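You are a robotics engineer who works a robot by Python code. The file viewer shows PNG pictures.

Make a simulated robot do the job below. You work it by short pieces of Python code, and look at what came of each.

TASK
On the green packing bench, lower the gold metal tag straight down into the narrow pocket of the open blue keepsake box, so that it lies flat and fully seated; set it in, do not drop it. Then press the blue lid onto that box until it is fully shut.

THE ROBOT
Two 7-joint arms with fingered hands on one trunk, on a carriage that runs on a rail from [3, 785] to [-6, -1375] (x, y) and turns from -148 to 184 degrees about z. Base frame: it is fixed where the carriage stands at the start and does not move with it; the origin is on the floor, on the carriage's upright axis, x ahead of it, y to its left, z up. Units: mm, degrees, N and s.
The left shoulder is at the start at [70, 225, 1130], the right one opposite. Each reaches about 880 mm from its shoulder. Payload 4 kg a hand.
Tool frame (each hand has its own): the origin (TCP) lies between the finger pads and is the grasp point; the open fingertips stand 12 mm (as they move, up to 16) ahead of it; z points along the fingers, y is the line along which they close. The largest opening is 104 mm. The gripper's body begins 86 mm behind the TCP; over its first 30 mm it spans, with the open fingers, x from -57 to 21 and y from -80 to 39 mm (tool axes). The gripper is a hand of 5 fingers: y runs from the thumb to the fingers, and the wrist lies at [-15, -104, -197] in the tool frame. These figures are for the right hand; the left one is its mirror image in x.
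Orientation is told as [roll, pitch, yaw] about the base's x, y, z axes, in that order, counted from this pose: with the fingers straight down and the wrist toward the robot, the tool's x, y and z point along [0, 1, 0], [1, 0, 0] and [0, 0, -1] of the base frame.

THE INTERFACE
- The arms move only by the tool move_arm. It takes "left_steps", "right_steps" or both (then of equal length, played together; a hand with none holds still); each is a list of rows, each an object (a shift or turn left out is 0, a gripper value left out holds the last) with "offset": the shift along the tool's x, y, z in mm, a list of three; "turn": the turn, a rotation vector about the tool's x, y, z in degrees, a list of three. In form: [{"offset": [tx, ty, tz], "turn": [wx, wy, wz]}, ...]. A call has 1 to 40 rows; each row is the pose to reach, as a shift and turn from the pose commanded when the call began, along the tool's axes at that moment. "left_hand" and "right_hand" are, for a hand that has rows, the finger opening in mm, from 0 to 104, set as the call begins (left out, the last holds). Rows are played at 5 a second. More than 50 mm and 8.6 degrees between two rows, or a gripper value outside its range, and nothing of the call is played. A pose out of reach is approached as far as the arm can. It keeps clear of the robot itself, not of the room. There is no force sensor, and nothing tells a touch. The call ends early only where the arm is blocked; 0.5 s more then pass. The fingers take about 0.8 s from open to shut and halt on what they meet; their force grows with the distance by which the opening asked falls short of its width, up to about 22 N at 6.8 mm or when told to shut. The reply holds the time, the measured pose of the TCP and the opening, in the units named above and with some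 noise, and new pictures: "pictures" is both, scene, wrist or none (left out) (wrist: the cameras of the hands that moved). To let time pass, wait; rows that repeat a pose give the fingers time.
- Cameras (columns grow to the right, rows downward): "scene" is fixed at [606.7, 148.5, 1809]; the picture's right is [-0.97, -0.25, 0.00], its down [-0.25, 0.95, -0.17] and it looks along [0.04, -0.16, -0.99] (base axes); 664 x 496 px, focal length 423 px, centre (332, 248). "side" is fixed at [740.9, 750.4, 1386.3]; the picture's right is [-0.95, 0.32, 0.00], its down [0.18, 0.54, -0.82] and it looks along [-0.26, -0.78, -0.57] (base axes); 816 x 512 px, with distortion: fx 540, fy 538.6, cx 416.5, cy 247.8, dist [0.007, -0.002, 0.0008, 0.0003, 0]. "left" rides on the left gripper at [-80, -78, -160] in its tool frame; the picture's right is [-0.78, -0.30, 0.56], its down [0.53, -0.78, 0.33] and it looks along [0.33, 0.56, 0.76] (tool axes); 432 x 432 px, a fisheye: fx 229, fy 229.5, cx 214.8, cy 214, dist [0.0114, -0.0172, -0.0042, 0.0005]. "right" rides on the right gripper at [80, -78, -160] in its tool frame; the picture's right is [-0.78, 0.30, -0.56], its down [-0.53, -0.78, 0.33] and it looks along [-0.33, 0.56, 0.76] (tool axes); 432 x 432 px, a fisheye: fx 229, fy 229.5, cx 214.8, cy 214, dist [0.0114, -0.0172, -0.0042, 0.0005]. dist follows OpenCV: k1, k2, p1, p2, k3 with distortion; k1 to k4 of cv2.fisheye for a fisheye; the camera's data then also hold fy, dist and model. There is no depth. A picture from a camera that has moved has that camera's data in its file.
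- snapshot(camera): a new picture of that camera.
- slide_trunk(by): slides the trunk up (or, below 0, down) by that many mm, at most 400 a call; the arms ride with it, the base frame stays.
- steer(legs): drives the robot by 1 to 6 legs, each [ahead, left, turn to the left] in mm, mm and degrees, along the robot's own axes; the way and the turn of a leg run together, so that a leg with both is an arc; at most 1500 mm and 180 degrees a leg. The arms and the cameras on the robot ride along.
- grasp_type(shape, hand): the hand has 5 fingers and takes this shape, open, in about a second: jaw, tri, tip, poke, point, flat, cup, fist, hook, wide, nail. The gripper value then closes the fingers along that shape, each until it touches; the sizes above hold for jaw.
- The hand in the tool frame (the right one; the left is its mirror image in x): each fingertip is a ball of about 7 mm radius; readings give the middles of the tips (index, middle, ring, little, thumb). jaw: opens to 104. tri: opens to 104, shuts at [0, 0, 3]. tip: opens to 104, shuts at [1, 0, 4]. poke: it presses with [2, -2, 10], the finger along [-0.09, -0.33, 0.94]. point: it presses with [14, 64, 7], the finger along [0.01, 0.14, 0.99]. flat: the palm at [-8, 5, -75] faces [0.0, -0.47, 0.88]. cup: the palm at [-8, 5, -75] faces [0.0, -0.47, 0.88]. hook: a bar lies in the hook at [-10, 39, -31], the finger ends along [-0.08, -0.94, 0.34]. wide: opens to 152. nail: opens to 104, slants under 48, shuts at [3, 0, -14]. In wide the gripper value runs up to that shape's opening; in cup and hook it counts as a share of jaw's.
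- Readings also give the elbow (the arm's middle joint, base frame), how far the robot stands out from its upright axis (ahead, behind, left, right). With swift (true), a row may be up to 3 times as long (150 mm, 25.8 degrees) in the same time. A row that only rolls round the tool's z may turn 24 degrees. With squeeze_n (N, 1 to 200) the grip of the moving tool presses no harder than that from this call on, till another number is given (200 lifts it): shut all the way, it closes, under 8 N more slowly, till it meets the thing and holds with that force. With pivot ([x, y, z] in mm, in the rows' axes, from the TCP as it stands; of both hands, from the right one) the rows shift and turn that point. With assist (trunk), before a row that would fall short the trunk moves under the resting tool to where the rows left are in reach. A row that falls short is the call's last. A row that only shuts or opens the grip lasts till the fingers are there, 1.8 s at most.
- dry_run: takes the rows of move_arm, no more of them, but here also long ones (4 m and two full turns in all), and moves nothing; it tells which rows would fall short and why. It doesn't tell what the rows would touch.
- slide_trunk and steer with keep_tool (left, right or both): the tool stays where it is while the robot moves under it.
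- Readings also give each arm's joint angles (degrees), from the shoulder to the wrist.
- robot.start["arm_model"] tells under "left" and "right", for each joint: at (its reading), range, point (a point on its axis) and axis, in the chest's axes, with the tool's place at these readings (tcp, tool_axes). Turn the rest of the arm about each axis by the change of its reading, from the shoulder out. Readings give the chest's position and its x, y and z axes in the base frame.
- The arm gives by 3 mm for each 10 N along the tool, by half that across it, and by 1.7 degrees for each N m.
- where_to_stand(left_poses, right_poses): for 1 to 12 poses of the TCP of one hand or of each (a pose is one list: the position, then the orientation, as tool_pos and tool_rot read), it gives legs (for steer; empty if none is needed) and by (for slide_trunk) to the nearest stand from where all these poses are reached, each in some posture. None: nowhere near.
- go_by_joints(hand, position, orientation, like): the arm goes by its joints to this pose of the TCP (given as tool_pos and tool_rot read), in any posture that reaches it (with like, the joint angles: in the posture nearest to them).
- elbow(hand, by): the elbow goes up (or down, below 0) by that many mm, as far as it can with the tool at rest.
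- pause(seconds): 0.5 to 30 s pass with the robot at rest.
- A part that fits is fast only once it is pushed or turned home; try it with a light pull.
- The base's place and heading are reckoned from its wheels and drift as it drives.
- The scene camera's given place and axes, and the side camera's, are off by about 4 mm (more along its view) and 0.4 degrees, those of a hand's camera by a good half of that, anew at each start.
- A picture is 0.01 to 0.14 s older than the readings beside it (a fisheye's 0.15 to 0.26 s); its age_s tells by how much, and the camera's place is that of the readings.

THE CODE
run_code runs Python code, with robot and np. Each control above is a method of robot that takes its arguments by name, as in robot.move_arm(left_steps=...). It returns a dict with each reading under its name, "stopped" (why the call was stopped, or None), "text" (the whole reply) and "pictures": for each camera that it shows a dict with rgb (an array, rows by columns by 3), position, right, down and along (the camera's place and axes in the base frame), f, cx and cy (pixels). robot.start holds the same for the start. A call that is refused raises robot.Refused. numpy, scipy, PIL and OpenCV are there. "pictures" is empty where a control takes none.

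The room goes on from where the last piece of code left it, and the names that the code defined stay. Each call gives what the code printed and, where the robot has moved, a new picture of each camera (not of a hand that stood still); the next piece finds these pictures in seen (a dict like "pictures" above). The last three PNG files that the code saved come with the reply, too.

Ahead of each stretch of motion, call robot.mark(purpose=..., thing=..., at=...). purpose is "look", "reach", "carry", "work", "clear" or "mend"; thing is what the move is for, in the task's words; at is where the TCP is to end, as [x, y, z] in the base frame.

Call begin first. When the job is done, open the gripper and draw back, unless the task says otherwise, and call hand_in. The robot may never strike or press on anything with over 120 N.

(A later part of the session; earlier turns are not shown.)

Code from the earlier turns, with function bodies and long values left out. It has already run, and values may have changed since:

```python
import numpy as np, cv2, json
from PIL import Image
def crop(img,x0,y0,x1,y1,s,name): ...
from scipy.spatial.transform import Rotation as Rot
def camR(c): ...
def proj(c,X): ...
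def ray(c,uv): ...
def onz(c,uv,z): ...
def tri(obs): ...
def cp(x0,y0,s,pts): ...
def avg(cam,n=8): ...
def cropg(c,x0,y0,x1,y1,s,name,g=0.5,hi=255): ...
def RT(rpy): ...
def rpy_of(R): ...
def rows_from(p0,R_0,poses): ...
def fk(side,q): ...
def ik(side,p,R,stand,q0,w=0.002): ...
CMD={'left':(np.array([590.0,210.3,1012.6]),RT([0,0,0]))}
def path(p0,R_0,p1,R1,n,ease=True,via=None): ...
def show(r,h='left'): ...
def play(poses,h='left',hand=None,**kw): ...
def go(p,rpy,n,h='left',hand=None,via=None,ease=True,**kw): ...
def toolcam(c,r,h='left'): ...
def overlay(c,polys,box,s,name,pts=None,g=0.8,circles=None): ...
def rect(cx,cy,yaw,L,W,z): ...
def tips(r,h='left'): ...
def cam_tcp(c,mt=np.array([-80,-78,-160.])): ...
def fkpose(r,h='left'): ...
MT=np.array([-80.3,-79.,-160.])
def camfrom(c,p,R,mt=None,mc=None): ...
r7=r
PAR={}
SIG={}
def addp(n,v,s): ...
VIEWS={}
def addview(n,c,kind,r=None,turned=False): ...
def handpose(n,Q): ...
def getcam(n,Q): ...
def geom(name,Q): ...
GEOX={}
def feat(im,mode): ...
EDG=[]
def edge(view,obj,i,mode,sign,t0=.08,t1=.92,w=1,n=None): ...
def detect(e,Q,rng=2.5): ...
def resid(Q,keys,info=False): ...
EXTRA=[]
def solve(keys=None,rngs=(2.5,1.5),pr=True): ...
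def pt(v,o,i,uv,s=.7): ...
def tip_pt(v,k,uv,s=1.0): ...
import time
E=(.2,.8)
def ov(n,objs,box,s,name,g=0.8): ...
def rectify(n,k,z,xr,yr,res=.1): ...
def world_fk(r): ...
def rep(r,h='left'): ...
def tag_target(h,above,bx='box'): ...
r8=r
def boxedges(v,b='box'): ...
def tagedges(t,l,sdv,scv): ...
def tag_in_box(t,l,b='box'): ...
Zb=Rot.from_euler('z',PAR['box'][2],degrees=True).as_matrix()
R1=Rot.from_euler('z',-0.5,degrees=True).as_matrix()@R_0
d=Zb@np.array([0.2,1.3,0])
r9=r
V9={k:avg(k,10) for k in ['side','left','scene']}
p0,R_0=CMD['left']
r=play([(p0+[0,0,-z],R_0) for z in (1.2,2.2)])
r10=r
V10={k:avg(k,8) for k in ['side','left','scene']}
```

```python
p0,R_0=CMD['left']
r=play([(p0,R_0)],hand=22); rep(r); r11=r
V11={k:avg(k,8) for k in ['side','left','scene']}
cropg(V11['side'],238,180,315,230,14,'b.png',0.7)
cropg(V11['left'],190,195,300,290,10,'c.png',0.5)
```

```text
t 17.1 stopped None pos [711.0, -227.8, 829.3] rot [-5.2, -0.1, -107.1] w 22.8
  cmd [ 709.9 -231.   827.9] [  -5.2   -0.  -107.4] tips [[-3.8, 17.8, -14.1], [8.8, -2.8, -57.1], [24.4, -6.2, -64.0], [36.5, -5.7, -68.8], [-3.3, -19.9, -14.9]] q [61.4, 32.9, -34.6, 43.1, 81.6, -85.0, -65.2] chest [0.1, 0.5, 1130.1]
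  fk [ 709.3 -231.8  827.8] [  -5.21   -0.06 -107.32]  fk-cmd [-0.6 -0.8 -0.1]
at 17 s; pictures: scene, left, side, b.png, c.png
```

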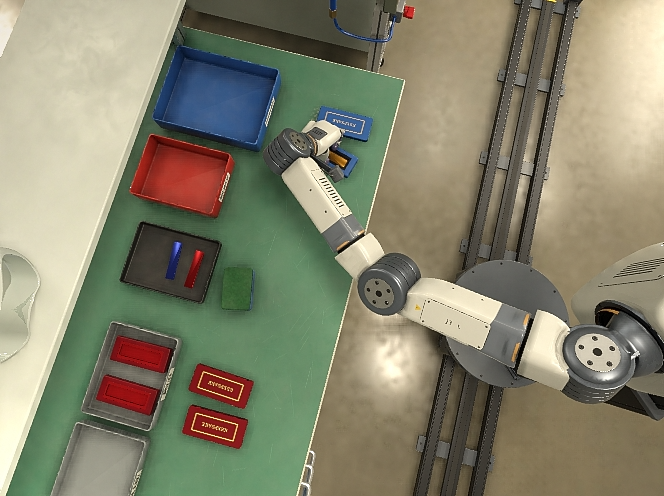

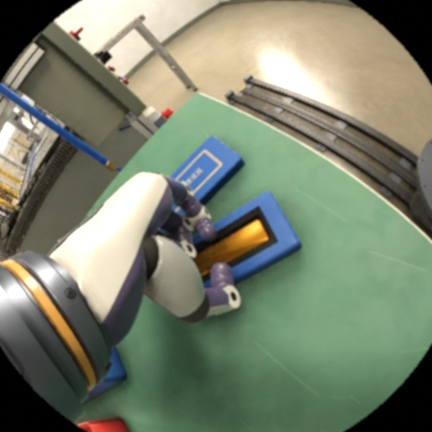

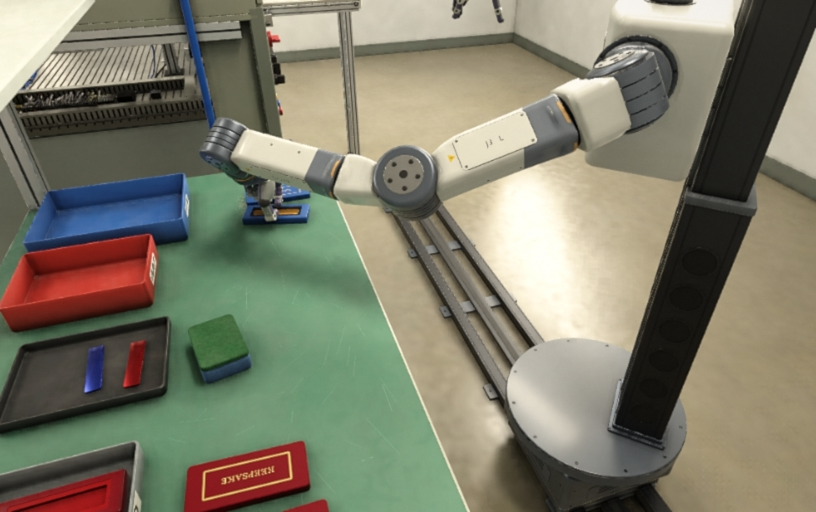

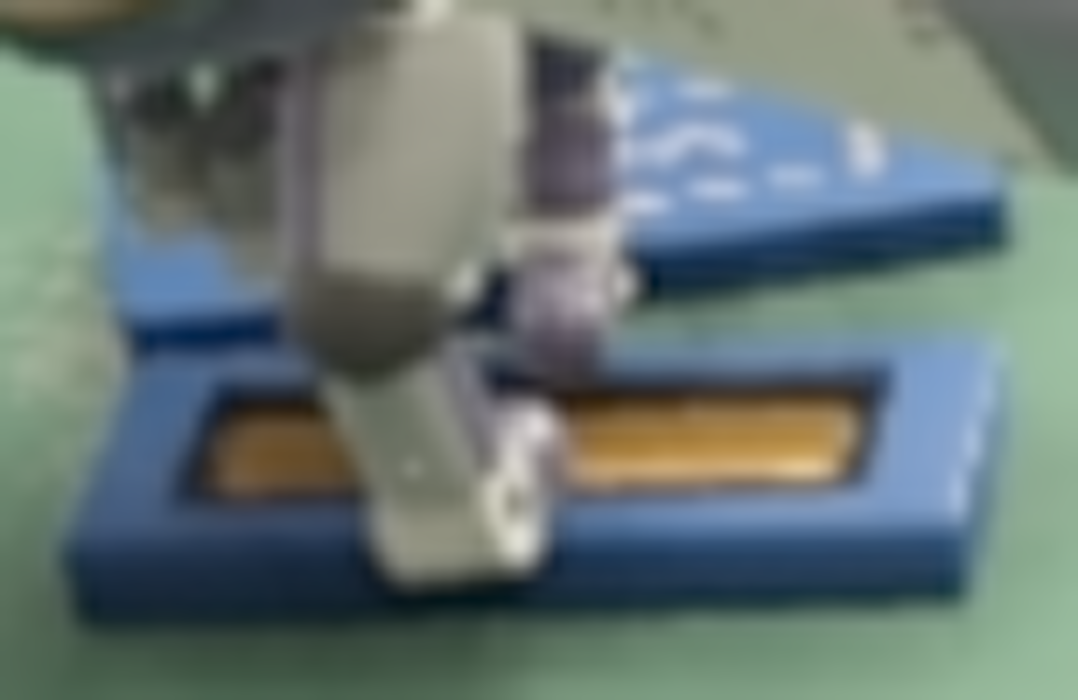

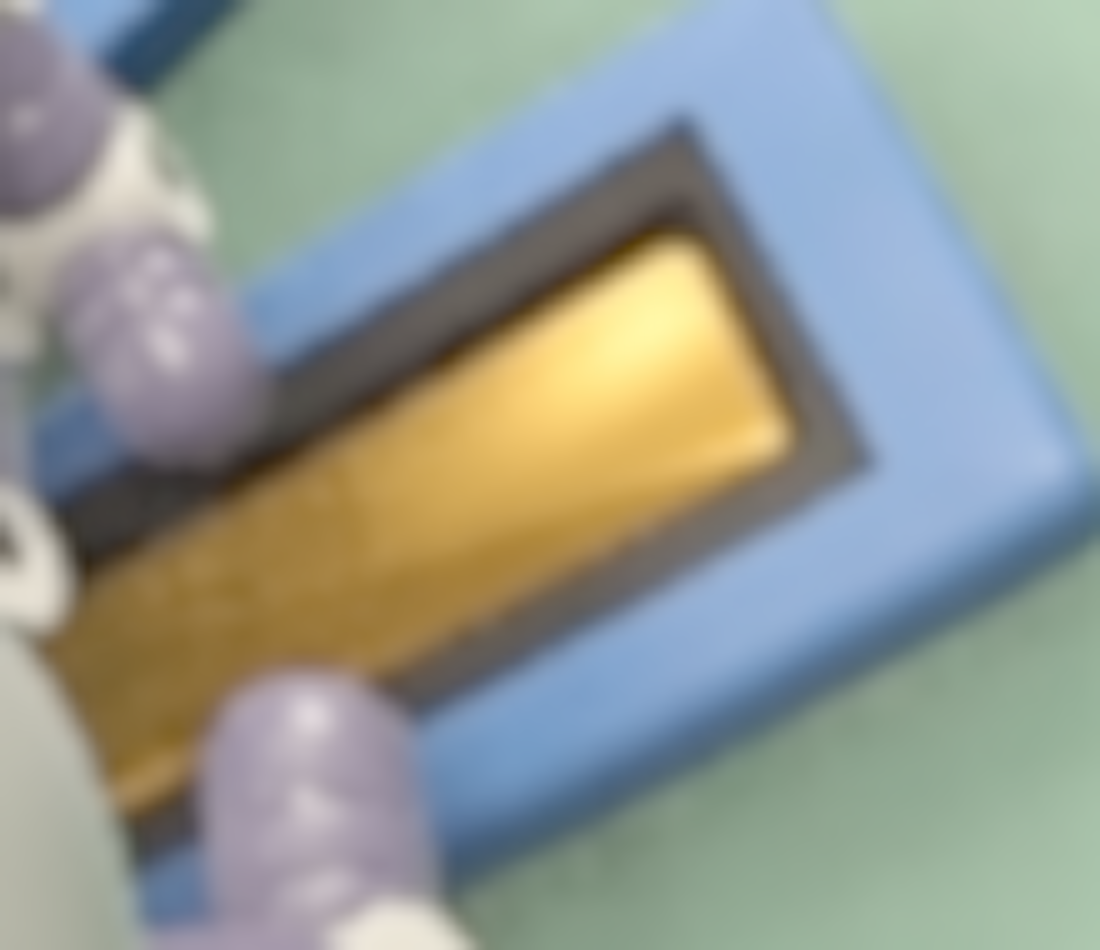

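```python
k=PAR['lid']; Rl=RT([0,0,k[2]-90]); pl=np.array([k[0],k[1],0])-Rl@np.array([1.5,0,0]); pl[2]=880
p0,R_0=CMD['left']
robot.mark(purpose='reach',thing='blue lid',at=[float(pl[0]),float(pl[1]),830])
up=[(p0+[0,0,4],R_0),(p0+[0,0,14],R_0)]
r=play(up+path(up[-1][0],R_0,pl,Rl,6,via=p0+[0,-10,55])); rep(r); r12=r
V12={k:avg(k,10) for k in ['side','left','scene']}
addview('l12',V12['left'],'left',r12,True); addview('sc12',V12['scene'],'scene'); addview('sd12',V12['side'],'side')
ov('l12',['box.t','box.i','lid.t','lid.f'],(160,200,350,400),5,'a.png')
cropg(V12['side'],238,170,315,230,14,'b.png',0.7)
im,xs,ys=rectify('l12',PAR['box'],PAR['bench'][0]+PAR['box'][5],(-70,70),(-36,36),.13)
Image.fromarray((np.clip(im/255,0,1)**.5*255).astype(np.uint8)).save('c.png')
```

```text
t 19.4 stopped None pos [695.7, -318.6, 881.0] rot [-0.2, -0.1, -90.6] w 22.4
  cmd [ 696.3 -320.7  880. ] [  0.    0.  -90.4] tips [[-1.9, 18.8, -14.5], [8.5, -3.5, -47.7], [25.2, -7.0, -55.9], [36.4, -8.9, -62.9], [-1.7, -18.0, -15.0]] q [63.9, 28.4, -37.1, 54.3, 69.4, -74.9, -37.4] chest [0.4, 0.7, 1130.1]
  fk [ 695.7 -322.   880.9] [ -0.08  -0.05 -90.69]  fk-cmd [-0.6 -1.3  0.9]
at 19 s; pictures: scene, left, side, a.png, b.png, c.png
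```

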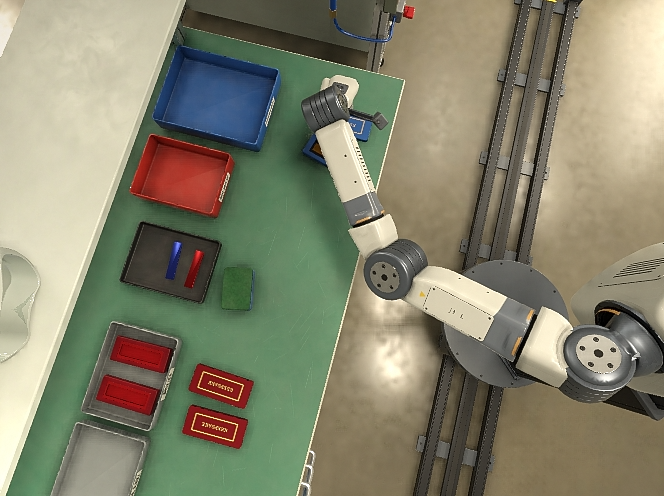

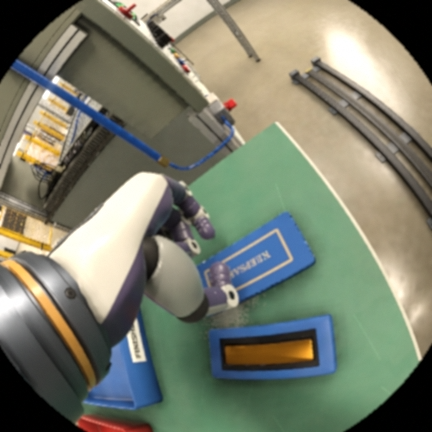

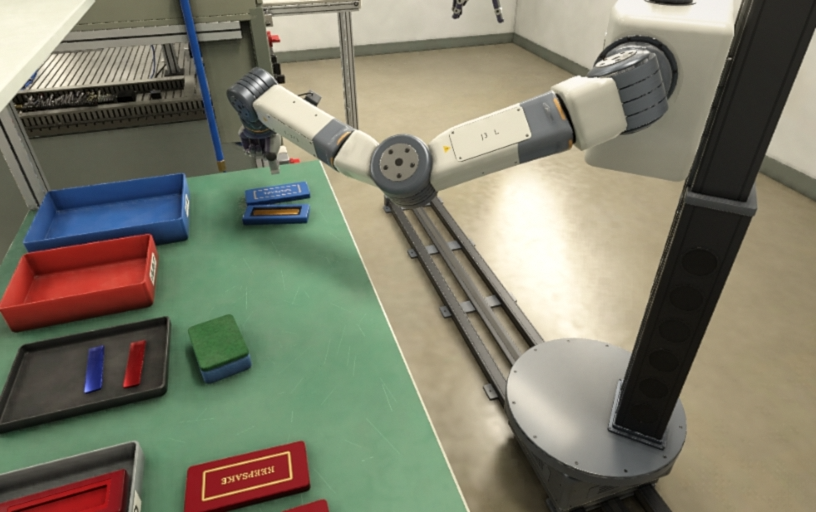

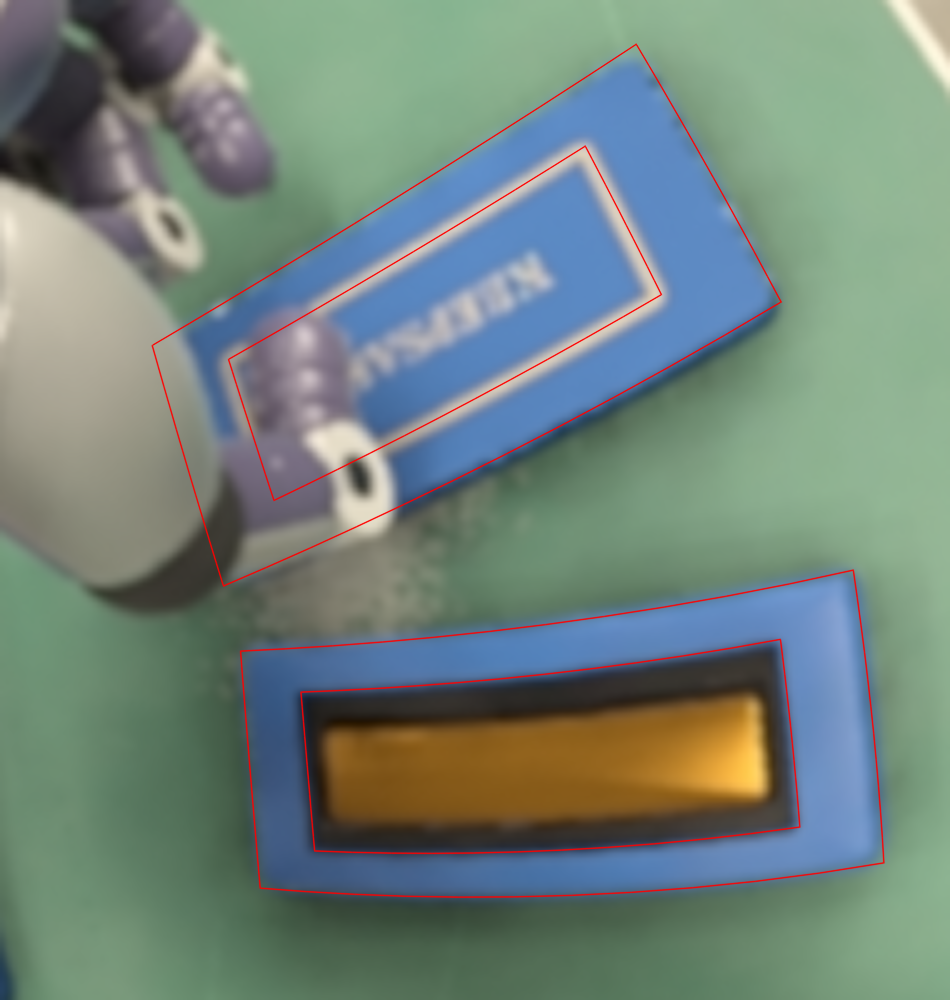

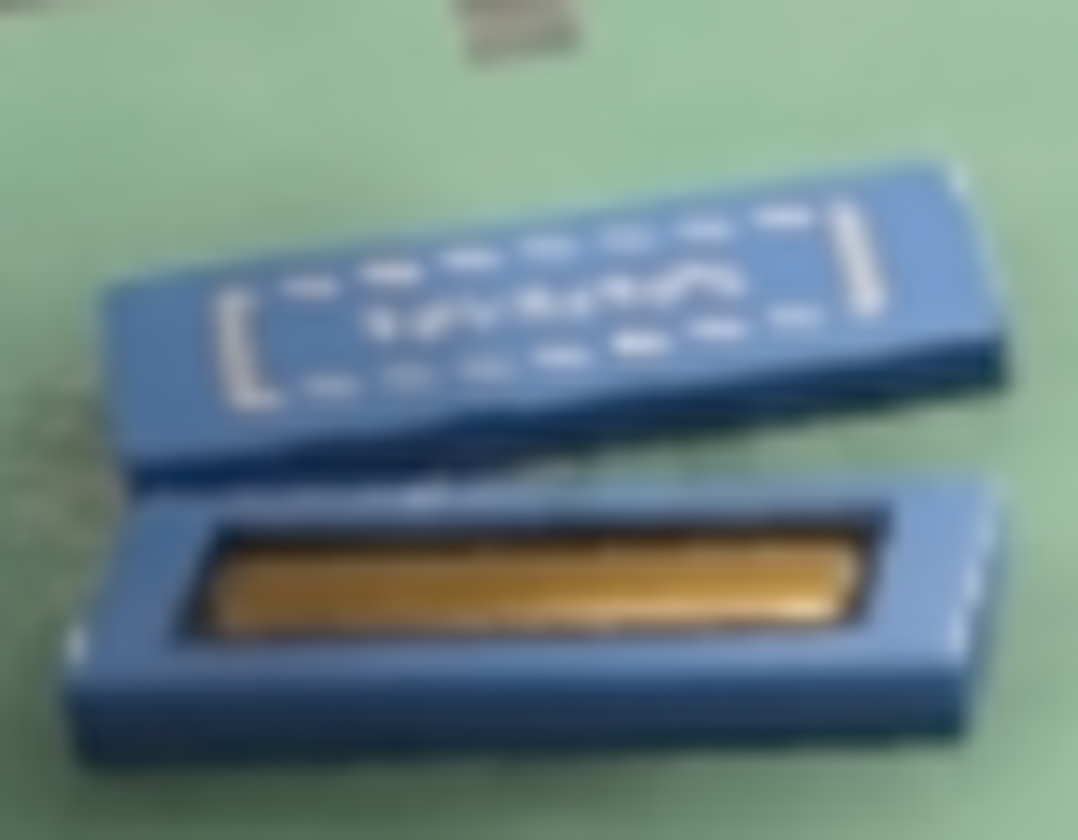

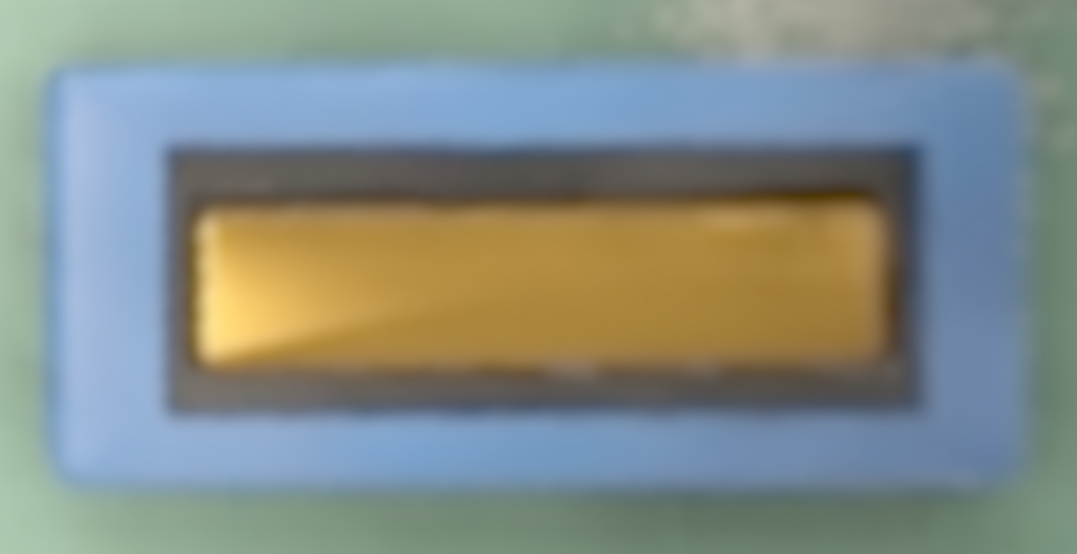

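```python
for e in EDG: e['fix']=True
addview('l11',V11['left'],'left',r11,True)
addp('box2',PAR['box'][:3],[5,5,3]); EXTRA.append(lambda Q:(Q['box2']-Q['box'][:3])/[.4,.4,.3])
addp('tagp',[0,0.5,-1,0,0,0],[3,3,3,1.5,3,3])
def g_tagp(suf,arg,Q):
    k=Q['box2']; h=Q['tagp']; t=Q['tag0']; Z=Rot.from_euler('z',k[2],degrees=True).as_matrix()
    X=rect(0,0,0,t[3],t[4],0)@Rot.from_rotvec(h[3:],degrees=True).as_matrix().T+h[:3]
    return X@Z.T+[k[0],k[1],Q['bench'][0]+Q['box'][5]]
GEOX['pkt']=g_tagp
for i in range(4):
    rg=(.12,.88) if i%2==0 else (.05,.95)
    edge('l12','box2.i',i,'b',1,*rg); edge('l12','box2.t',i,'bg',-1,*rg); edge('l12','pkt.t',i,'rb',-1,*rg)
    edge('sd12','box2.i',i,'b',1,*rg,w=.5)
    if i!=3: edge('sd12','pkt.t',i,'rb',-1,*rg,w=.7)
edge('sd12','box2.t',0,'bg',-1,*E); edge('sd12','box2.t',3,'b',-1); edge('sd12','box2.b',3,'g',1)
boxedges('l11','box2'); edge('l11','pkt.t',1,'rb',-1,.3,.95); edge('l11','pkt.t',2,'rb',-1,*E)
edge('l12','lid.t',2,'bg',-1,.12,.85); edge('l12','lid.t',1,'bg',-1,.2,.95); edge('l12','lid.b',3,'g',1,.05,.55)
edge('l12','lid.f',2,'r',0,.2,.8); edge('l12','lid.f',1,'r',0,.3,.92); edge('l12','lid.f',3,'r',0,.08,.62); edge('l12','lid.f',0,'r',0,.6,.9)
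t=time.time(); solve(rngs=(2,)); print(time.time()-t)
for x in resid(PAR,[],True):
    if x[1]!='pt' and x[0][-2:] in('12','11'): print(x)
```

```text
scene [0.82 0.62 5.93 0.1  0.06 0.01] +- [2.58 2.53 2.49 0.14 0.15 0.13]
side [-0.31 -0.34 -3.83 -0.06 -0.09 -0.14] +- [1.75 2.15 2.4  0.12 0.13 0.13]
left [-0.12  0.34 -0.52 -0.15  0.23  0.12] +- [0.65 0.66 1.   0.14 0.15 0.13]
right [ 0.62  0.1   0.37  0.02 -0.06  0.02] +- [1.85 1.81 1.88 0.19 0.19 0.18]
turn [ 0.02 -0.07 -0.31] +- [1.23 1.69 0.16]
bench [819.04] +- [0.9]
box [ 709.39 -230.38  -15.94  127.41   54.41   14.15] +- [1.34 1.58 0.17 0.44 0.28 0.35]
ins [98.46 35.2 ] +- [0.38 0.21]
lid [ 697.8  -319.95   -0.43  133.69   61.25   11.01] +- [1.48 1.73 0.18 0.54 0.37 0.34]
frm [94.48 35.08] +- [0.39 0.31]
tag0 [667.9  346.61  27.77  89.13  20.22   0.9 ] +- [0.71 0.58 0.22 0.37 0.18 0.82]
tagh [-0.69 -1.5  -6.2  -3.7   5.74 -0.67] +- [0.55 0.58 0.87 1.22 0.74 0.53]
hl1 [-0.02 -0.   -0.01 -0.    0.    0.  ] +- [0.45 0.45 0.45 0.06 0.06 0.06]
hl2 [ 0.36  0.16  0.42  0.   -0.01  0.  ] +- [0.35 0.33 0.46 0.06 0.06 0.06]
hl3 [-0.26 -0.3   0.   -0.    0.    0.  ] +- [0.34 0.33 0.42 0.06 0.06 0.06]
hl4 [-0.07  0.13 -0.1  -0.    0.    0.  ] +- [0.33 0.33 0.42 0.06 0.06 0.06]
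hl7 [-0.43  0.19 -0.37 -0.    0.   -0.02] +- [0.26 0.29 0.36 0.06 0.06 0.06]
hl8 [ 0.07  0.08 -0.01  0.01 -0.01 -0.01] +- [0.23 0.26 0.32 0.06 0.06 0.06]
tagh8 [-0.77 -0.89 -6.6  -4.11  7.1  -0.82] +- [0.54 0.54 0.82 1.11 0.69 0.46]
hl9 [ 0.3  -0.26  0.19 -0.    0.01  0.01] +- [0.24 0.26 0.37 0.06 0.06 0.06]
tagh9 [-0.74 -1.11 -6.41 -4.47  7.17 -1.12] +- [0.54 0.53 0.82 1.11 0.76 0.48]
hl10 [-0.02 -0.09  0.17 -0.01 -0.   -0.  ] +- [0.24 0.26 0.37 0.06 0.06 0.06]
tagh10 [-0.6  -0.98 -6.53 -4.74  6.45 -1.66] +- [0.54 0.55 0.84 1.19 0.88 0.55]
hl12 [-0.07 -0.27 -0.33 -0.02  0.01  0.03] +- [0.32 0.36 0.41 0.06 0.06 0.06]
hl11 [ 0.12  0.36  0.03 -0.01 -0.   -0.01] +- [0.27 0.32 0.4  0.06 0.06 0.06]
box2 [ 709.17 -230.74  -16.03] +- [1.34 1.58 0.18]
tagp [ 0.42  1.22 -0.55 -0.05  0.04 -0.28] +- [0.26 0.2  0.51 1.35 0.43 0.2 ]
63.548056840896606
('l12', 'box2.i', 0, 6, np.float64(0.46), np.float64(0.05))
('l12', 'box2.t', 0, 8, np.float64(-0.43), np.float64(0.06))
('l12', 'pkt.t', 0, 3, np.float64(-0.05), np.float64(0.03))
('sd12', 'box2.i', 0, 2, np.float64(0.47), np.float64(0.05))
('sd12', 'pkt.t', 0, 2, np.float64(1.54), np.float64(0.01))
('l12', 'box2.i', 1, 8, np.float64(-0.2), np.float64(0.09))
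('l12', 'box2.t', 1, 8, np.float64(0.79), np.float64(0.05))
('l12', 'pkt.t', 1, 8, np.float64(0.03), np.float64(0.11))
('sd12', 'box2.i', 1, 8, np.float64(-0.15), np.float64(0.11))
('sd12', 'pkt.t', 1, 8, np.float64(0.94), np.float64(0.11))
('l12', 'box2.i', 2, 7, np.float64(-0.47), np.float64(0.05))
('l12', 'box2.t', 2, 8, np.float64(0.73), np.float64(0.07))
('l12', 'pkt.t', 2, 4, np.float64(-0.07), np.float64(0.09))
('sd12', 'box2.i', 2, 2, np.float64(-0.26), np.float64(0.05))
('sd12', 'pkt.t', 2, 2, np.float64(1.04), np.float64(0.14))
('l12', 'box2.i', 3, 8, np.float64(0.26), np.float64(0.09))
('l12', 'box2.t', 3, 8, np.float64(0.05), np.float64(0.04))
('l12', 'pkt.t', 3, 8, np.float64(-0.1), np.float64(0.25))
('sd12', 'box2.i', 3, 8, np.float64(0.16), np.float64(0.13))
('sd12', 'box2.t', 0, 2, np.float64(-0.25), np.float64(0.05))
('sd12', 'box2.t', 3, 8, np.float64(0.27), np.float64(0.06))
('sd12', 'box2.b', 3, 8, np.float64(0.14), np.float64(0.13))
('l11', 'box2.i', 2, 7, np.float64(-0.0), np.float64(0.05))
('l11', 'box2.i', 3, 8, np.float64(-0.36), np.float64(0.2))
('l11', 'box2.i', 1, 2, np.float64(0.61), np.float64(0.05))
('l11', 'box2.t', 2, 8, np.float64(-0.03), np.float64(0.05))
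('l11', 'box2.t', 1, 8, np.float64(-0.24), np.float64(0.03))
('l11', 'box2.b', 3, 8, np.float64(-0.04), np.float64(0.05))
('l11', 'box2.t', 3, 7, np.float64(0.21), np.float64(0.15))
('l11', 'pkt.t', 1, 8, np.float64(-0.21), np.float64(0.17))
('l11', 'pkt.t', 2, 3, np.float64(0.04), np.float64(0.12))
('l12', 'lid.t', 2, 8, np.float64(0.25), np.float64(0.15))
('l12', 'lid.t', 1, 8, np.float64(-0.22), np.float64(0.13))
('l12', 'lid.b', 3, 8, np.float64(0.3), np.float64(0.08))
('l12', 'lid.f', 2, 5, np.float64(-0.21), np.float64(0.04))
('l12', 'lid.f', 1, 8, np.float64(0.19), np.float64(0.04))
('l12', 'lid.f', 3, 8, np.float64(-0.14), np.float64(0.03))
('l12', 'lid.f', 0, 2, np.float64(0.15), np.float64(0.01))
at 19 s; pictures: none, as the robot has not moved
```

```python
for e in EDG:
    if e['view']=='l12' and e['obj']=='box2.t' and e['i'] in (1,2): e['obj']='box2.b'
r=robot.grasp_type(shape='tri',hand='left'); show(r)
CMD['left']=handpose('l12',PAR)
k=PAR['lid']; Rl=RT([0,0,k[2]-90]); pl=np.array([k[0],k[1],0])-Rl@np.array([1.5,0,0]); pl[2]=838
r=go(pl,Rl,5,hand=75); rep(r); r13=r
V13={k:avg(k,8) for k in ['side','left']}
addview('l13',V13['left'],'left',r13,True)
p,R=handpose('l13',PAR); T=p+np.array(r['left_fingertips'])@R.T; print(T)
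overlay(getcam('l13',PAR),[(geom(o,PAR),(255,0,0)) for o in ['lid.t','lid.f','box2.t','box2.i']],(150,160,350,390),4.6,'a.png',circles=[(T[0],7),(T[1],7),(T[4],8)]) if False else overlay(getcam('l13',PAR),[(geom(o,PAR),(255,0,0)) for o in ['lid.t','lid.f','box2.t','box2.i']],(150,160,350,390),5,'a.png',circles=[(T[0],7),(T[1],7),(T[4],8)])
cropg(V13['side'],235,150,320,230,12,'b.png',0.7)
```

```text
t 20.3 stopped None pos [695.7, -318.5, 880.8] rot [-0.2, -0.1, -90.6] w 99.7
  cmd [ 696.3 -320.7  880. ] [  0.    0.  -90.4] tips [[-6.8, 57.9, 2.7], [8.7, 53.0, 5.2], [25.2, -7.0, -55.9], [36.4, -8.9, -62.9], [-1.1, -59.1, 2.4]] q [63.8, 28.4, -37.0, 54.3, 69.4, -74.9, -37.4] chest [0.4, 0.5, 1130.1]
t 21.7 stopped None pos [698.3, -316.6, 837.3] rot [-0.3, -0.1, -90.0] w 77.7
  cmd [ 696.3 -319.9  838. ] [  0.    0.  -90.4] tips [[-9.1, 45.1, 3.4], [9.3, 43.9, 3.6], [24.9, -6.6, -55.4], [37.0, -8.2, -62.4], [-0.2, -45.4, 3.8]] q [60.2, 27.9, -36.7, 52.7, 69.0, -71.0, -39.8] chest [0.4, 0.4, 1130.1]
  fk [ 696.9 -318.7  837.6] [ -0.17  -0.1  -90.17]  fk-cmd [ 0.6  1.2 -0.4]
[[ 687.64 -363.79  834.26]
 [ 706.05 -362.65  834.01]
 [ 721.97 -312.09  892.87]
 [ 734.1  -310.51  899.83]
 [ 696.81 -273.32  833.67]]
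at 22 s; pictures: scene, left, side, a.png, b.png
```

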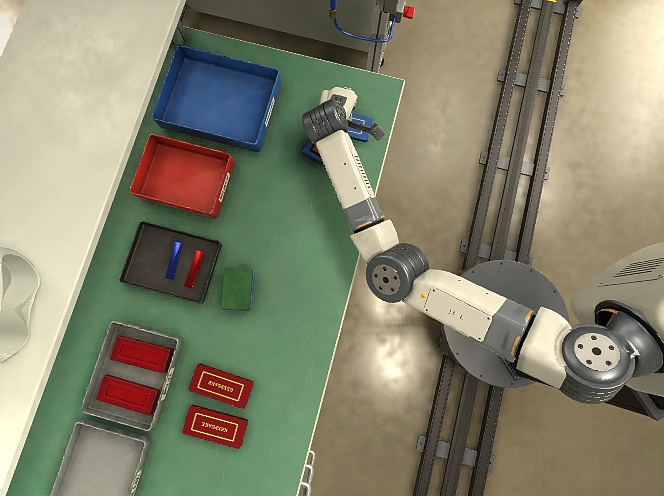

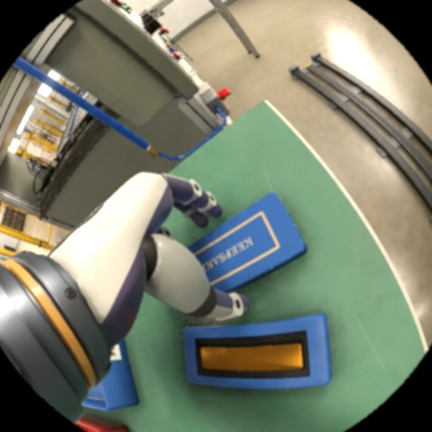

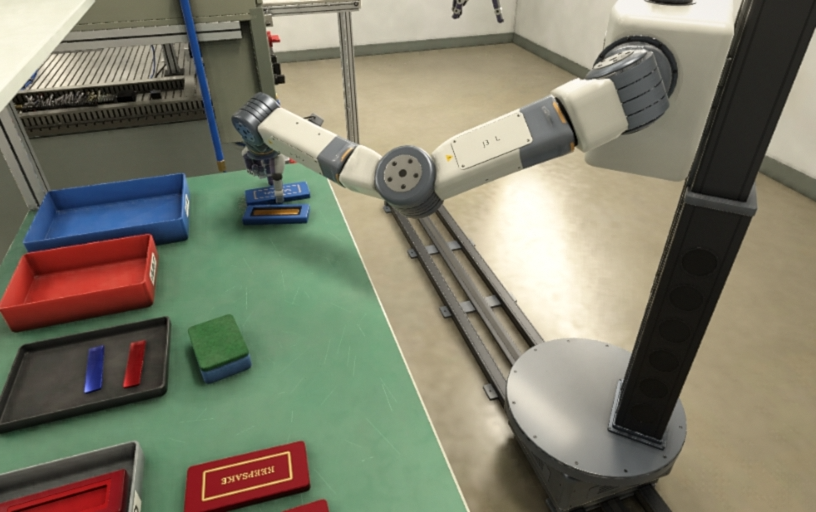

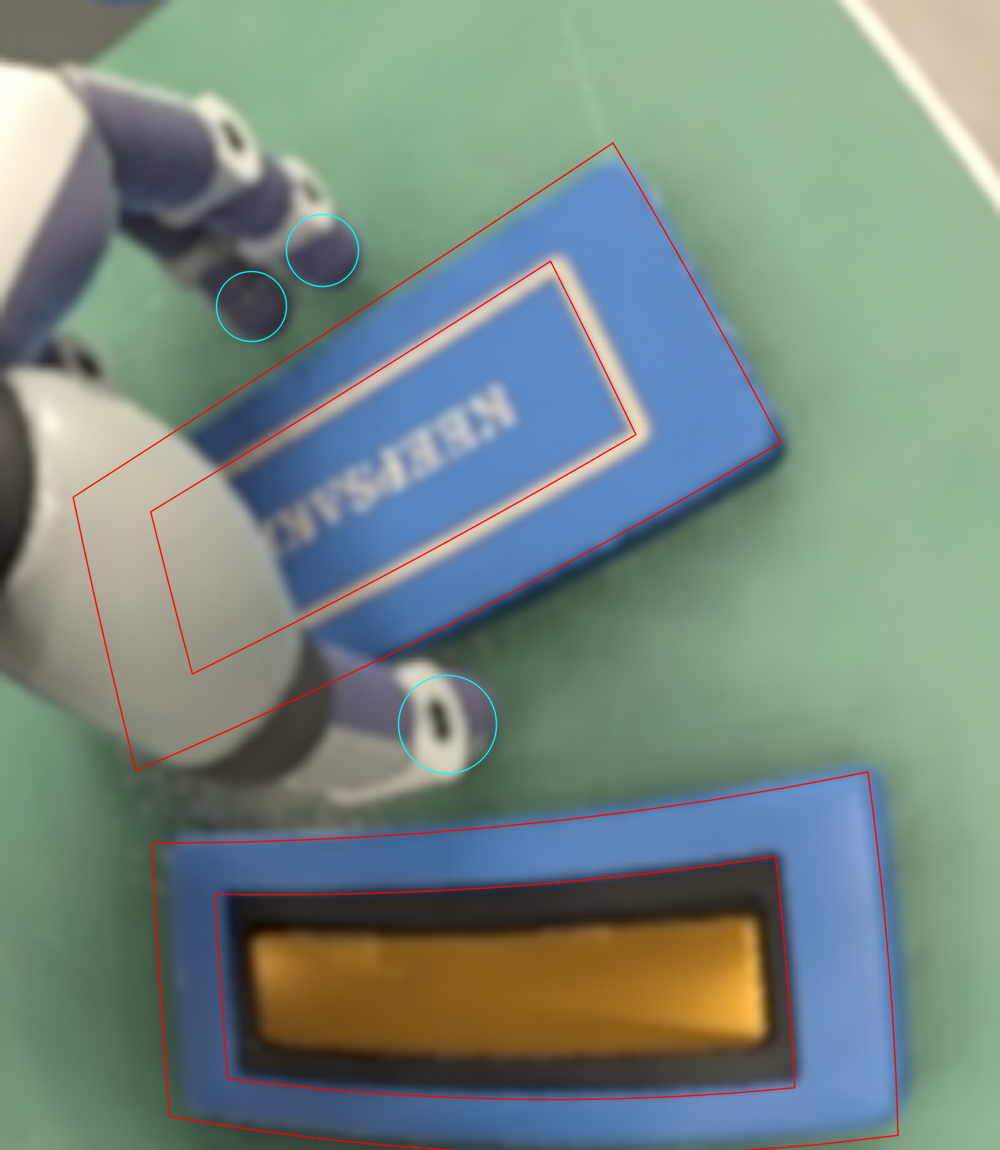

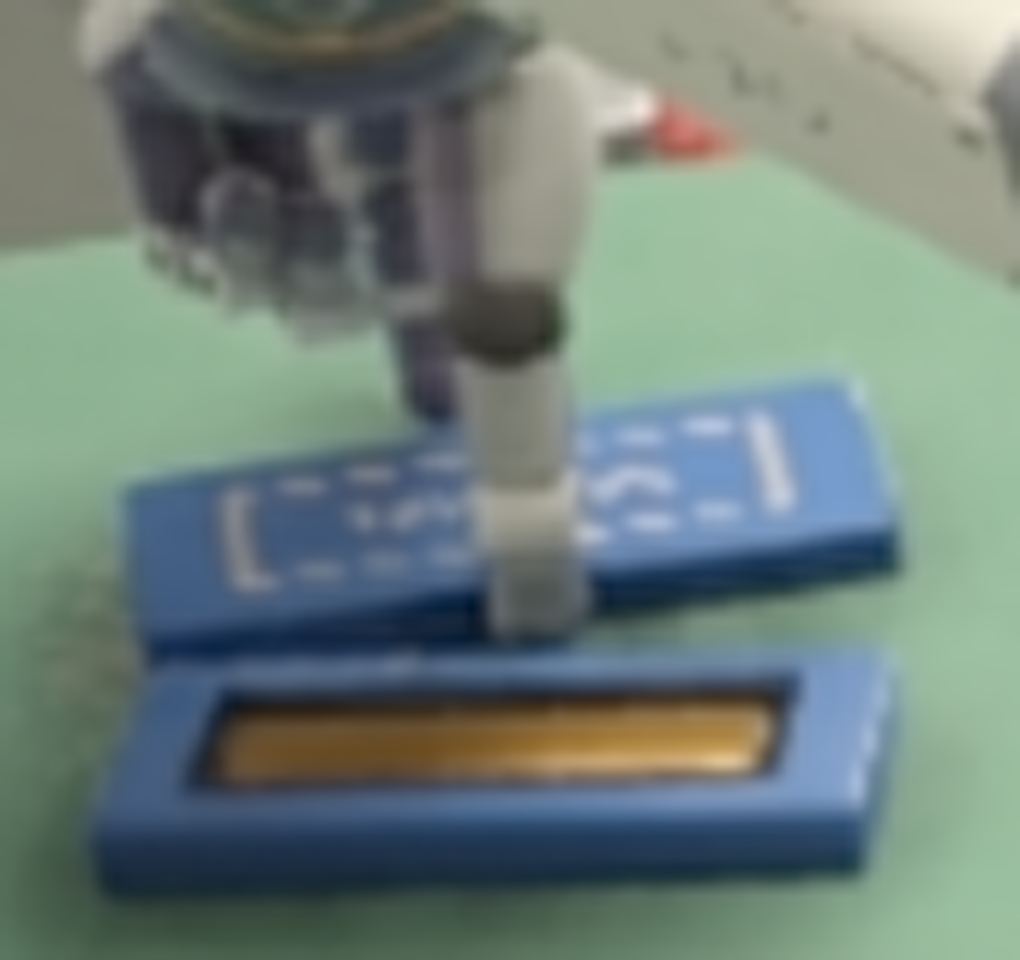

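```python
Vb=avg('left',8)
print(Vb['age_s'],V13['left']['age_s'],Vb['position'],V13['left']['position'])
a=V13['left']['rgbf'][300:400,180:340,2]; b=Vb['rgbf'][300:400,180:340,2]
print(cv2.phaseCorrelate(a.astype(np.float64),b.astype(np.float64)),np.abs(a-b).mean())
for e in EDG: e['fix']=True
VIEWS['l13']['c']=Vb
SIG['hl13']=np.array([3,3,3,.5,.5,.5])
for i in range(4):
    rg=(.12,.88) if i%2==0 else (.05,.95)
    edge('l13','box2.i',i,'b',1,*rg); edge('l13','pkt.t',i,'rb',-1,*rg)
edge('l13','box2.t',0,'bg',-1,.12,.88);edge('l13','box2.t',3,'bg',-1,.05,.95); edge('l13','box2.b',1,'bg',-1,.05,.95); edge('l13','box2.b',2,'bg',-1,.12,.88)
edge('l13','lid.t',2,'bg',-1,.12,.85); edge('l13','lid.t',1,'bg',-1,.35,.95); edge('l13','lid.b',3,'g',1,.05,.5)
edge('l13','lid.f',2,'r',0,.2,.8); edge('l13','lid.f',1,'r',0,.3,.92); edge('l13','lid.f',3,'r',0,.08,.65)
solve(keys=['hl13'],rngs=(4,2))
for x in resid(PAR,[],True):
    if x[1]!='pt' and x[0][-2:] in('13',): print(x)
print(handpose('l13',PAR)[0],rpy_of(handpose('l13',PAR)[1]))
t_=PAR['turn']; Z=Rot.from_euler('z',t_[2],degrees=True).as_matrix()
for n,rr in [('l7',r7),('l8',r8),('l9',r9),('l10',r10),('l11',r11),('l12',r12),('l13',r13)]:
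    print(n,'BA',handpose(n,PAR)[0],'fk',world_fk(rr)[0],'read',Z@np.array(rr['left_tool_pos']),'cam',Z@cam_tcp(VIEWS[n]['c'],MT)[0],rr['robot x, y, heading'],rr['chest axes'][0])
```

```text
0.199 0.199 [ 616.3 -238.7  996.9] [ 616.3 -238.7  996.9]
((-0.0048894996658219725, 0.01759120887498966), 0.9726448273595488) 0.46535155
hl13 [ 0.53  0.41  2.98  0.09 -0.14  0.03] +- [0.15 0.12 0.29 0.26 0.18 0.07]
('l13', 'box2.i', 0, 6, np.float64(0.5), np.float64(0.11))
('l13', 'pkt.t', 0, 4, np.float64(-0.31), np.float64(0.19))
('l13', 'box2.i', 1, 8, np.float64(-0.15), np.float64(0.1))
('l13', 'pkt.t', 1, 8, np.float64(0.03), np.float64(0.13))
('l13', 'box2.i', 2, 8, np.float64(-0.21), np.float64(0.07))
('l13', 'pkt.t', 2, 4, np.float64(0.14), np.float64(0.04))
('l13', 'box2.i', 3, 8, np.float64(0.52), np.float64(0.1))
('l13', 'pkt.t', 3, 8, np.float64(0.05), np.float64(0.11))
('l13', 'box2.t', 0, 8, np.float64(-0.68), np.float64(0.05))
('l13', 'box2.t', 3, 8, np.float64(-0.01), np.float64(0.04))
('l13', 'box2.b', 1, 8, np.float64(0.19), np.float64(0.16))
('l13', 'box2.b', 2, 8, np.float64(-0.77), np.float64(0.03))
('l13', 'lid.t', 2, 8, np.float64(0.6), np.float64(0.15))
('l13', 'lid.t', 1, 8, np.float64(-0.39), np.float64(0.15))
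('l13', 'lid.b', 3, 8, np.float64(-0.06), np.float64(0.07))
('l13', 'lid.f', 2, 5, np.float64(-0.03), np.float64(0.05))
('l13', 'lid.f', 1, 8, np.float64(0.23), np.float64(0.03))
('l13', 'lid.f', 3, 8, np.float64(-0.23), np.float64(0.05))
[ 697.42 -318.31  840.54] [ -0.03  -0.02 -90.14]
l7 BA [ 721.41 -216.44  879.16] fk [ 721.83 -216.63  879.52] read [ 720.51 -218.46  879.4 ] cam [ 719.56 -218.64  878.5 ] [1.1, -1.3, -43.9] [0.7193, -0.6947, -0.0001]
l8 BA [ 709.07 -232.66  835.75] fk [ 709.   -232.74  835.76] read [ 707.53 -233.99  834.9 ] cam [ 706.79 -234.68  834.72] [1.1, -1.3, -43.9] [0.719, -0.695, 0.0]
l9 BA [ 709.86 -231.43  829.  ] fk [ 709.56 -231.17  828.81] read [ 709.63 -232.4   830.2 ] cam [ 707.36 -232.94  827.83] [1.1, -1.3, -43.9] [0.719, -0.695, 0.0]
l10 BA [ 709.95 -230.69  828.21] fk [ 709.97 -230.6   828.04] read [ 709.94 -231.8   829.7 ] cam [ 708.31 -232.72  827.21] [1.1, -1.3, -43.9] [0.719, -0.695, 0.0003]
l11 BA [ 709.62 -231.04  827.79] fk [ 709.5  -231.4   827.76] read [ 709.74 -231.7   829.3 ] cam [ 708.15 -232.69  826.82] [1.1, -1.3, -43.9] [0.719, -0.695, 0.0002]
l12 BA [ 695.88 -321.86  880.6 ] fk [ 695.96 -321.59  880.92] read [ 693.94 -322.42  881.  ] cam [ 693.43 -323.18  880.88] [1.1, -1.3, -43.9] [0.719, -0.695, 0.0001]
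l13 BA [ 697.42 -318.31  840.54] fk [ 696.89 -318.71  837.55] read [ 696.55 -320.43  837.3 ] cam [ 694.37 -321.37  836.59] [1.1, -1.3, -43.9] [0.719, -0.695, -0.0001]
at 22 s; pictures: none, as the robot has not moved
```

```python
p0,R_0=CMD['left']; p1=p0+[0.7,-0.9,-7.0]
r=play([(p0+(p1-p0)*s,R_0) for s in (.55,.9,1)]); rep(r)
r=play([(p1,R_0)],hand=0,squeeze_n=12); rep(r); r14=r
V14={k:avg(k,8) for k in ['side','left']}
addview('l14',V14['left'],'left',r14,True)
p,R=handpose('l14',PAR); T=p+np.array(r['left_fingertips'])@R.T; print(T)
overlay(getcam('l14',PAR),[(geom(o,PAR),(255,0,0)) for o in ['lid.t','lid.f','box2.t','box2.i']],(150,160,350,400),4,'a.png',circles=[(T[0],7),(T[1],7),(T[4],8)])
cropg(V14['side'],235,150,320,230,12,'b.png',0.7)
```

```text
t 22.5 stopped None pos [699.6, -317.1, 831.6] rot [-0.2, -0.2, -90.0] w 77.6
  cmd [ 697.  -320.8  831. ] [  0.    0.  -90.4] tips [[-9.1, 45.1, 3.4], [9.3, 43.9, 3.6], [24.9, -6.6, -55.4], [37.0, -8.2, -62.4], [-0.2, -45.4, 3.8]] q [60.0, 27.5, -36.7, 51.6, 69.0, -70.3, -40.6] chest [0.1, 0.7, 1130.1]
  fk [ 697.8 -319.1  830.8] [ -0.19  -0.12 -90.11]  fk-cmd [ 0.8  1.7 -0.2]
t 23.3 stopped None pos [699.2, -317.4, 831.4] rot [-0.2, -0.2, -90.0] w 61.2
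  cmd [ 697.  -320.8  831. ] [  0.    0.  -90.4] tips [[-8.5, 36.8, 4.6], [10.2, 38.7, 3.7], [24.9, -6.6, -55.4], [37.0, -8.2, -62.4], [0.4, -39.0, 1.9]] q [60.0, 27.5, -36.7, 51.7, 69.0, -70.3, -40.6] chest [-0.0, 0.7, 1130.1]
  fk [ 697.5 -319.5  831.3] [ -0.14  -0.17 -90.18]  fk-cmd [0.5 1.3 0.3]
[[ 688.84 -356.28  826.81]
 [ 707.54 -358.23  827.67]
 [ 722.52 -312.81  886.6 ]
 [ 734.64 -311.22  893.56]
 [ 697.98 -280.5   829.26]]
at 23 s; pictures: scene, left, side, a.png, b.png
```

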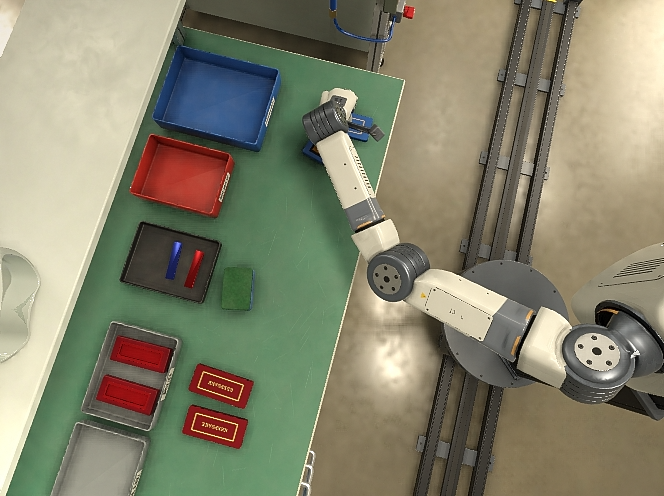

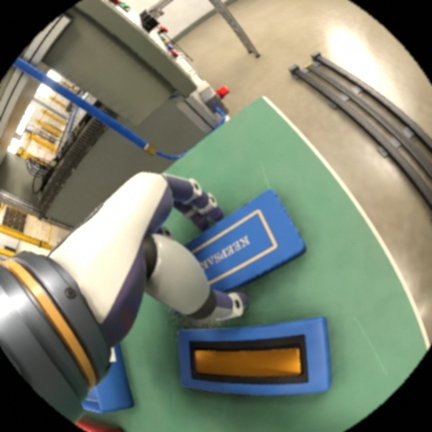

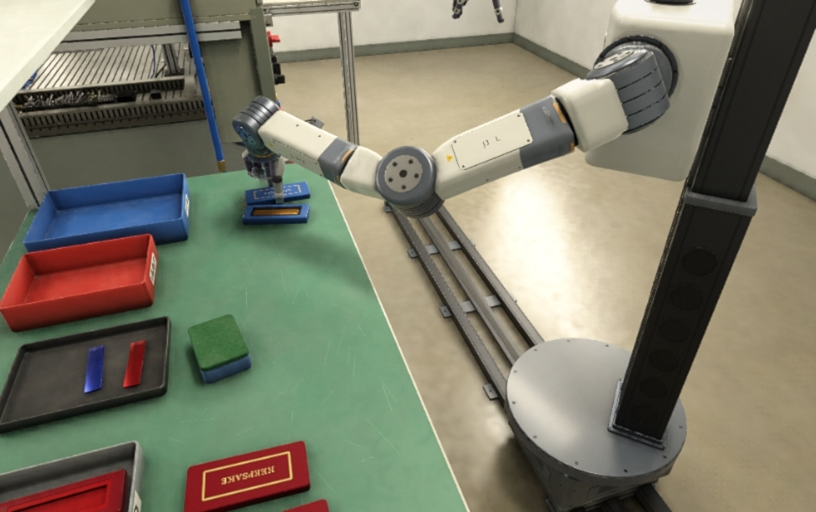

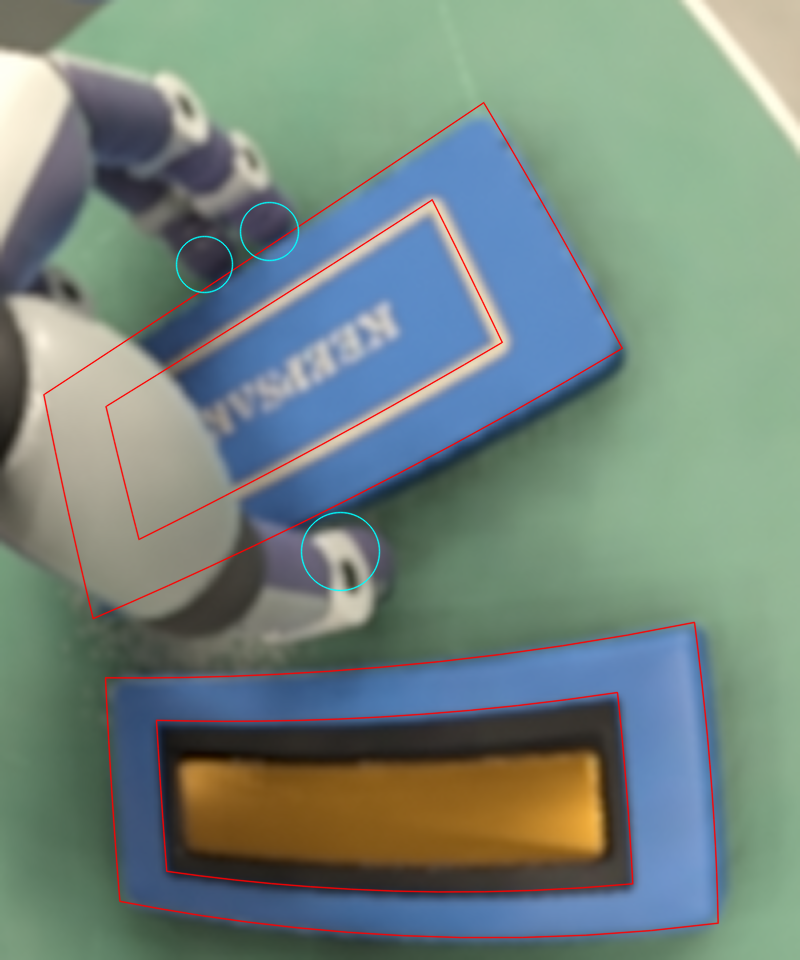

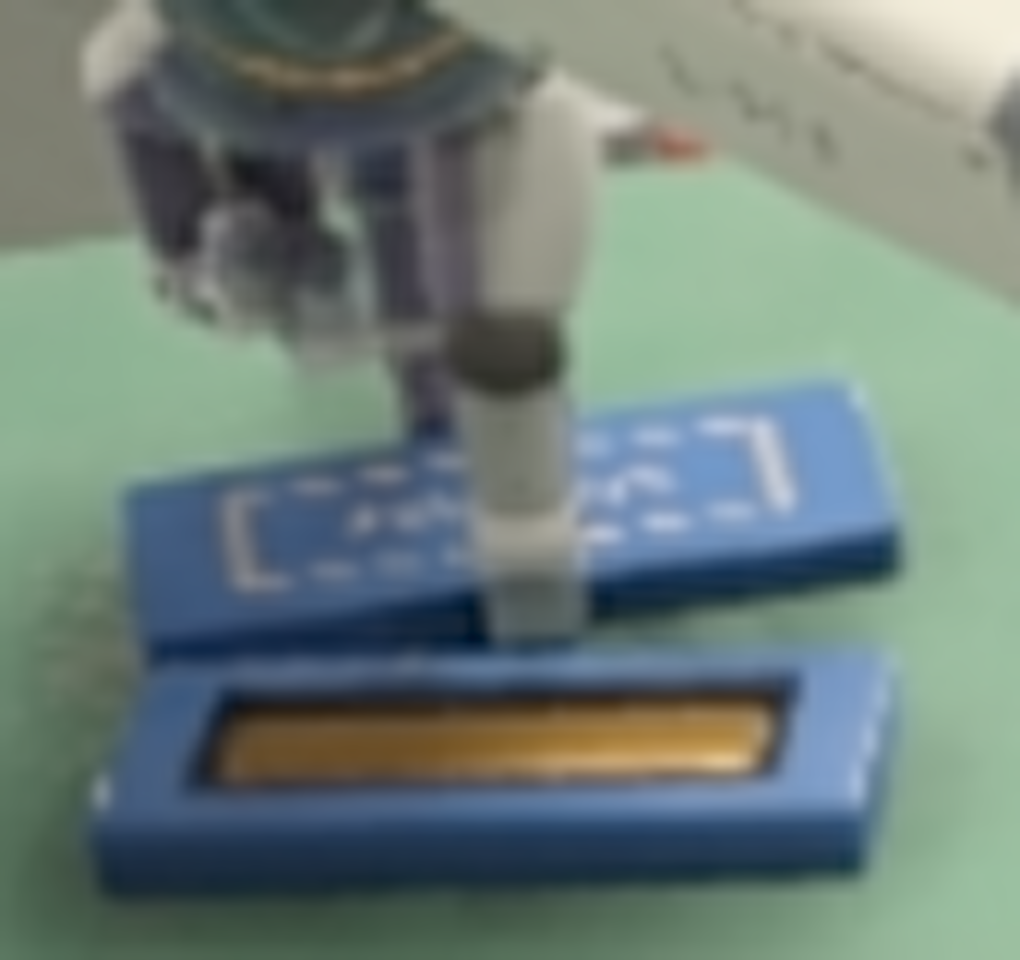

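```python
robot.mark(purpose='carry',thing='blue lid',at=[709,-231,840])
p0,R_0=CMD['left']
r=play([(p0+[0,0,z],R_0) for z in (3,10,19,27,31,32)]); rep(r); r15=r
V15={k:avg(k,10) for k in ['side','left','scene']}
addview('l15',V15['left'],'left',r15,True); addview('sd15',V15['side'],'side'); addview('sc15',V15['scene'],'scene')
p14,R14=handpose('l14',PAR); k=PAR['lid']
c=R14.T@(np.array([k[0],k[1],PAR['bench'][0]+k[5]])-p14); rv=Rot.from_matrix(R14.T@RT([0,0,k[2]-90])).as_rotvec(degrees=True); print(c,rv)
addp('lidh',np.r_[c,rv],[3,3,3,5,5,5])
def mk_lidh(name):
    def g(suf,arg,Q):
        k=Q['lid']; h=Q[name]; p,R=handpose(arg,Q)
        X={'t':rect(0,0,0,k[3],k[4],0),'b':rect(0,0,0,k[3],k[4],k[5]),'f':rect(0,0,0,*Q['frm'],0)}[suf][[1,0,3,2]]
        return p+(h[:3]+X@Rot.from_rotvec(h[3:],degrees=True).as_matrix().T)@R.T
    GEOX[name]=g
mk_lidh('lidh')
ov('l15',['lidh.t@l15','lidh.f@l15','box2.t','box2.i'],(160,170,350,390),5,'a.png')
ov('sd15',['lidh.t@l15','lidh.b@l15','box2.t'],(235,160,320,230),12,'b.png')
```

```text
t 24.7 stopped None pos [699.6, -316.7, 862.2] rot [-0.2, -0.1, -90.0] w 54.8
  cmd [ 697.  -320.8  863. ] [  0.    0.  -90.4] tips [[-8.4, 34.5, 4.3], [8.5, 33.8, 4.6], [25.6, -6.8, -63.2], [35.8, -6.8, -68.5], [0.0, -36.7, 4.1]] q [62.6, 28.8, -38.1, 53.6, 70.2, -72.6, -38.2] chest [0.3, 0.4, 1130.2]
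  fk [ 698.4 -319.1  862.1] [ -0.1   -0.11 -90.18]  fk-cmd [ 1.4  1.8 -0.9]
[0.33 0.45 1.22] [0.17 0.14 0.25]
at 25 s; pictures: scene, left, side, a.png, b.png
```

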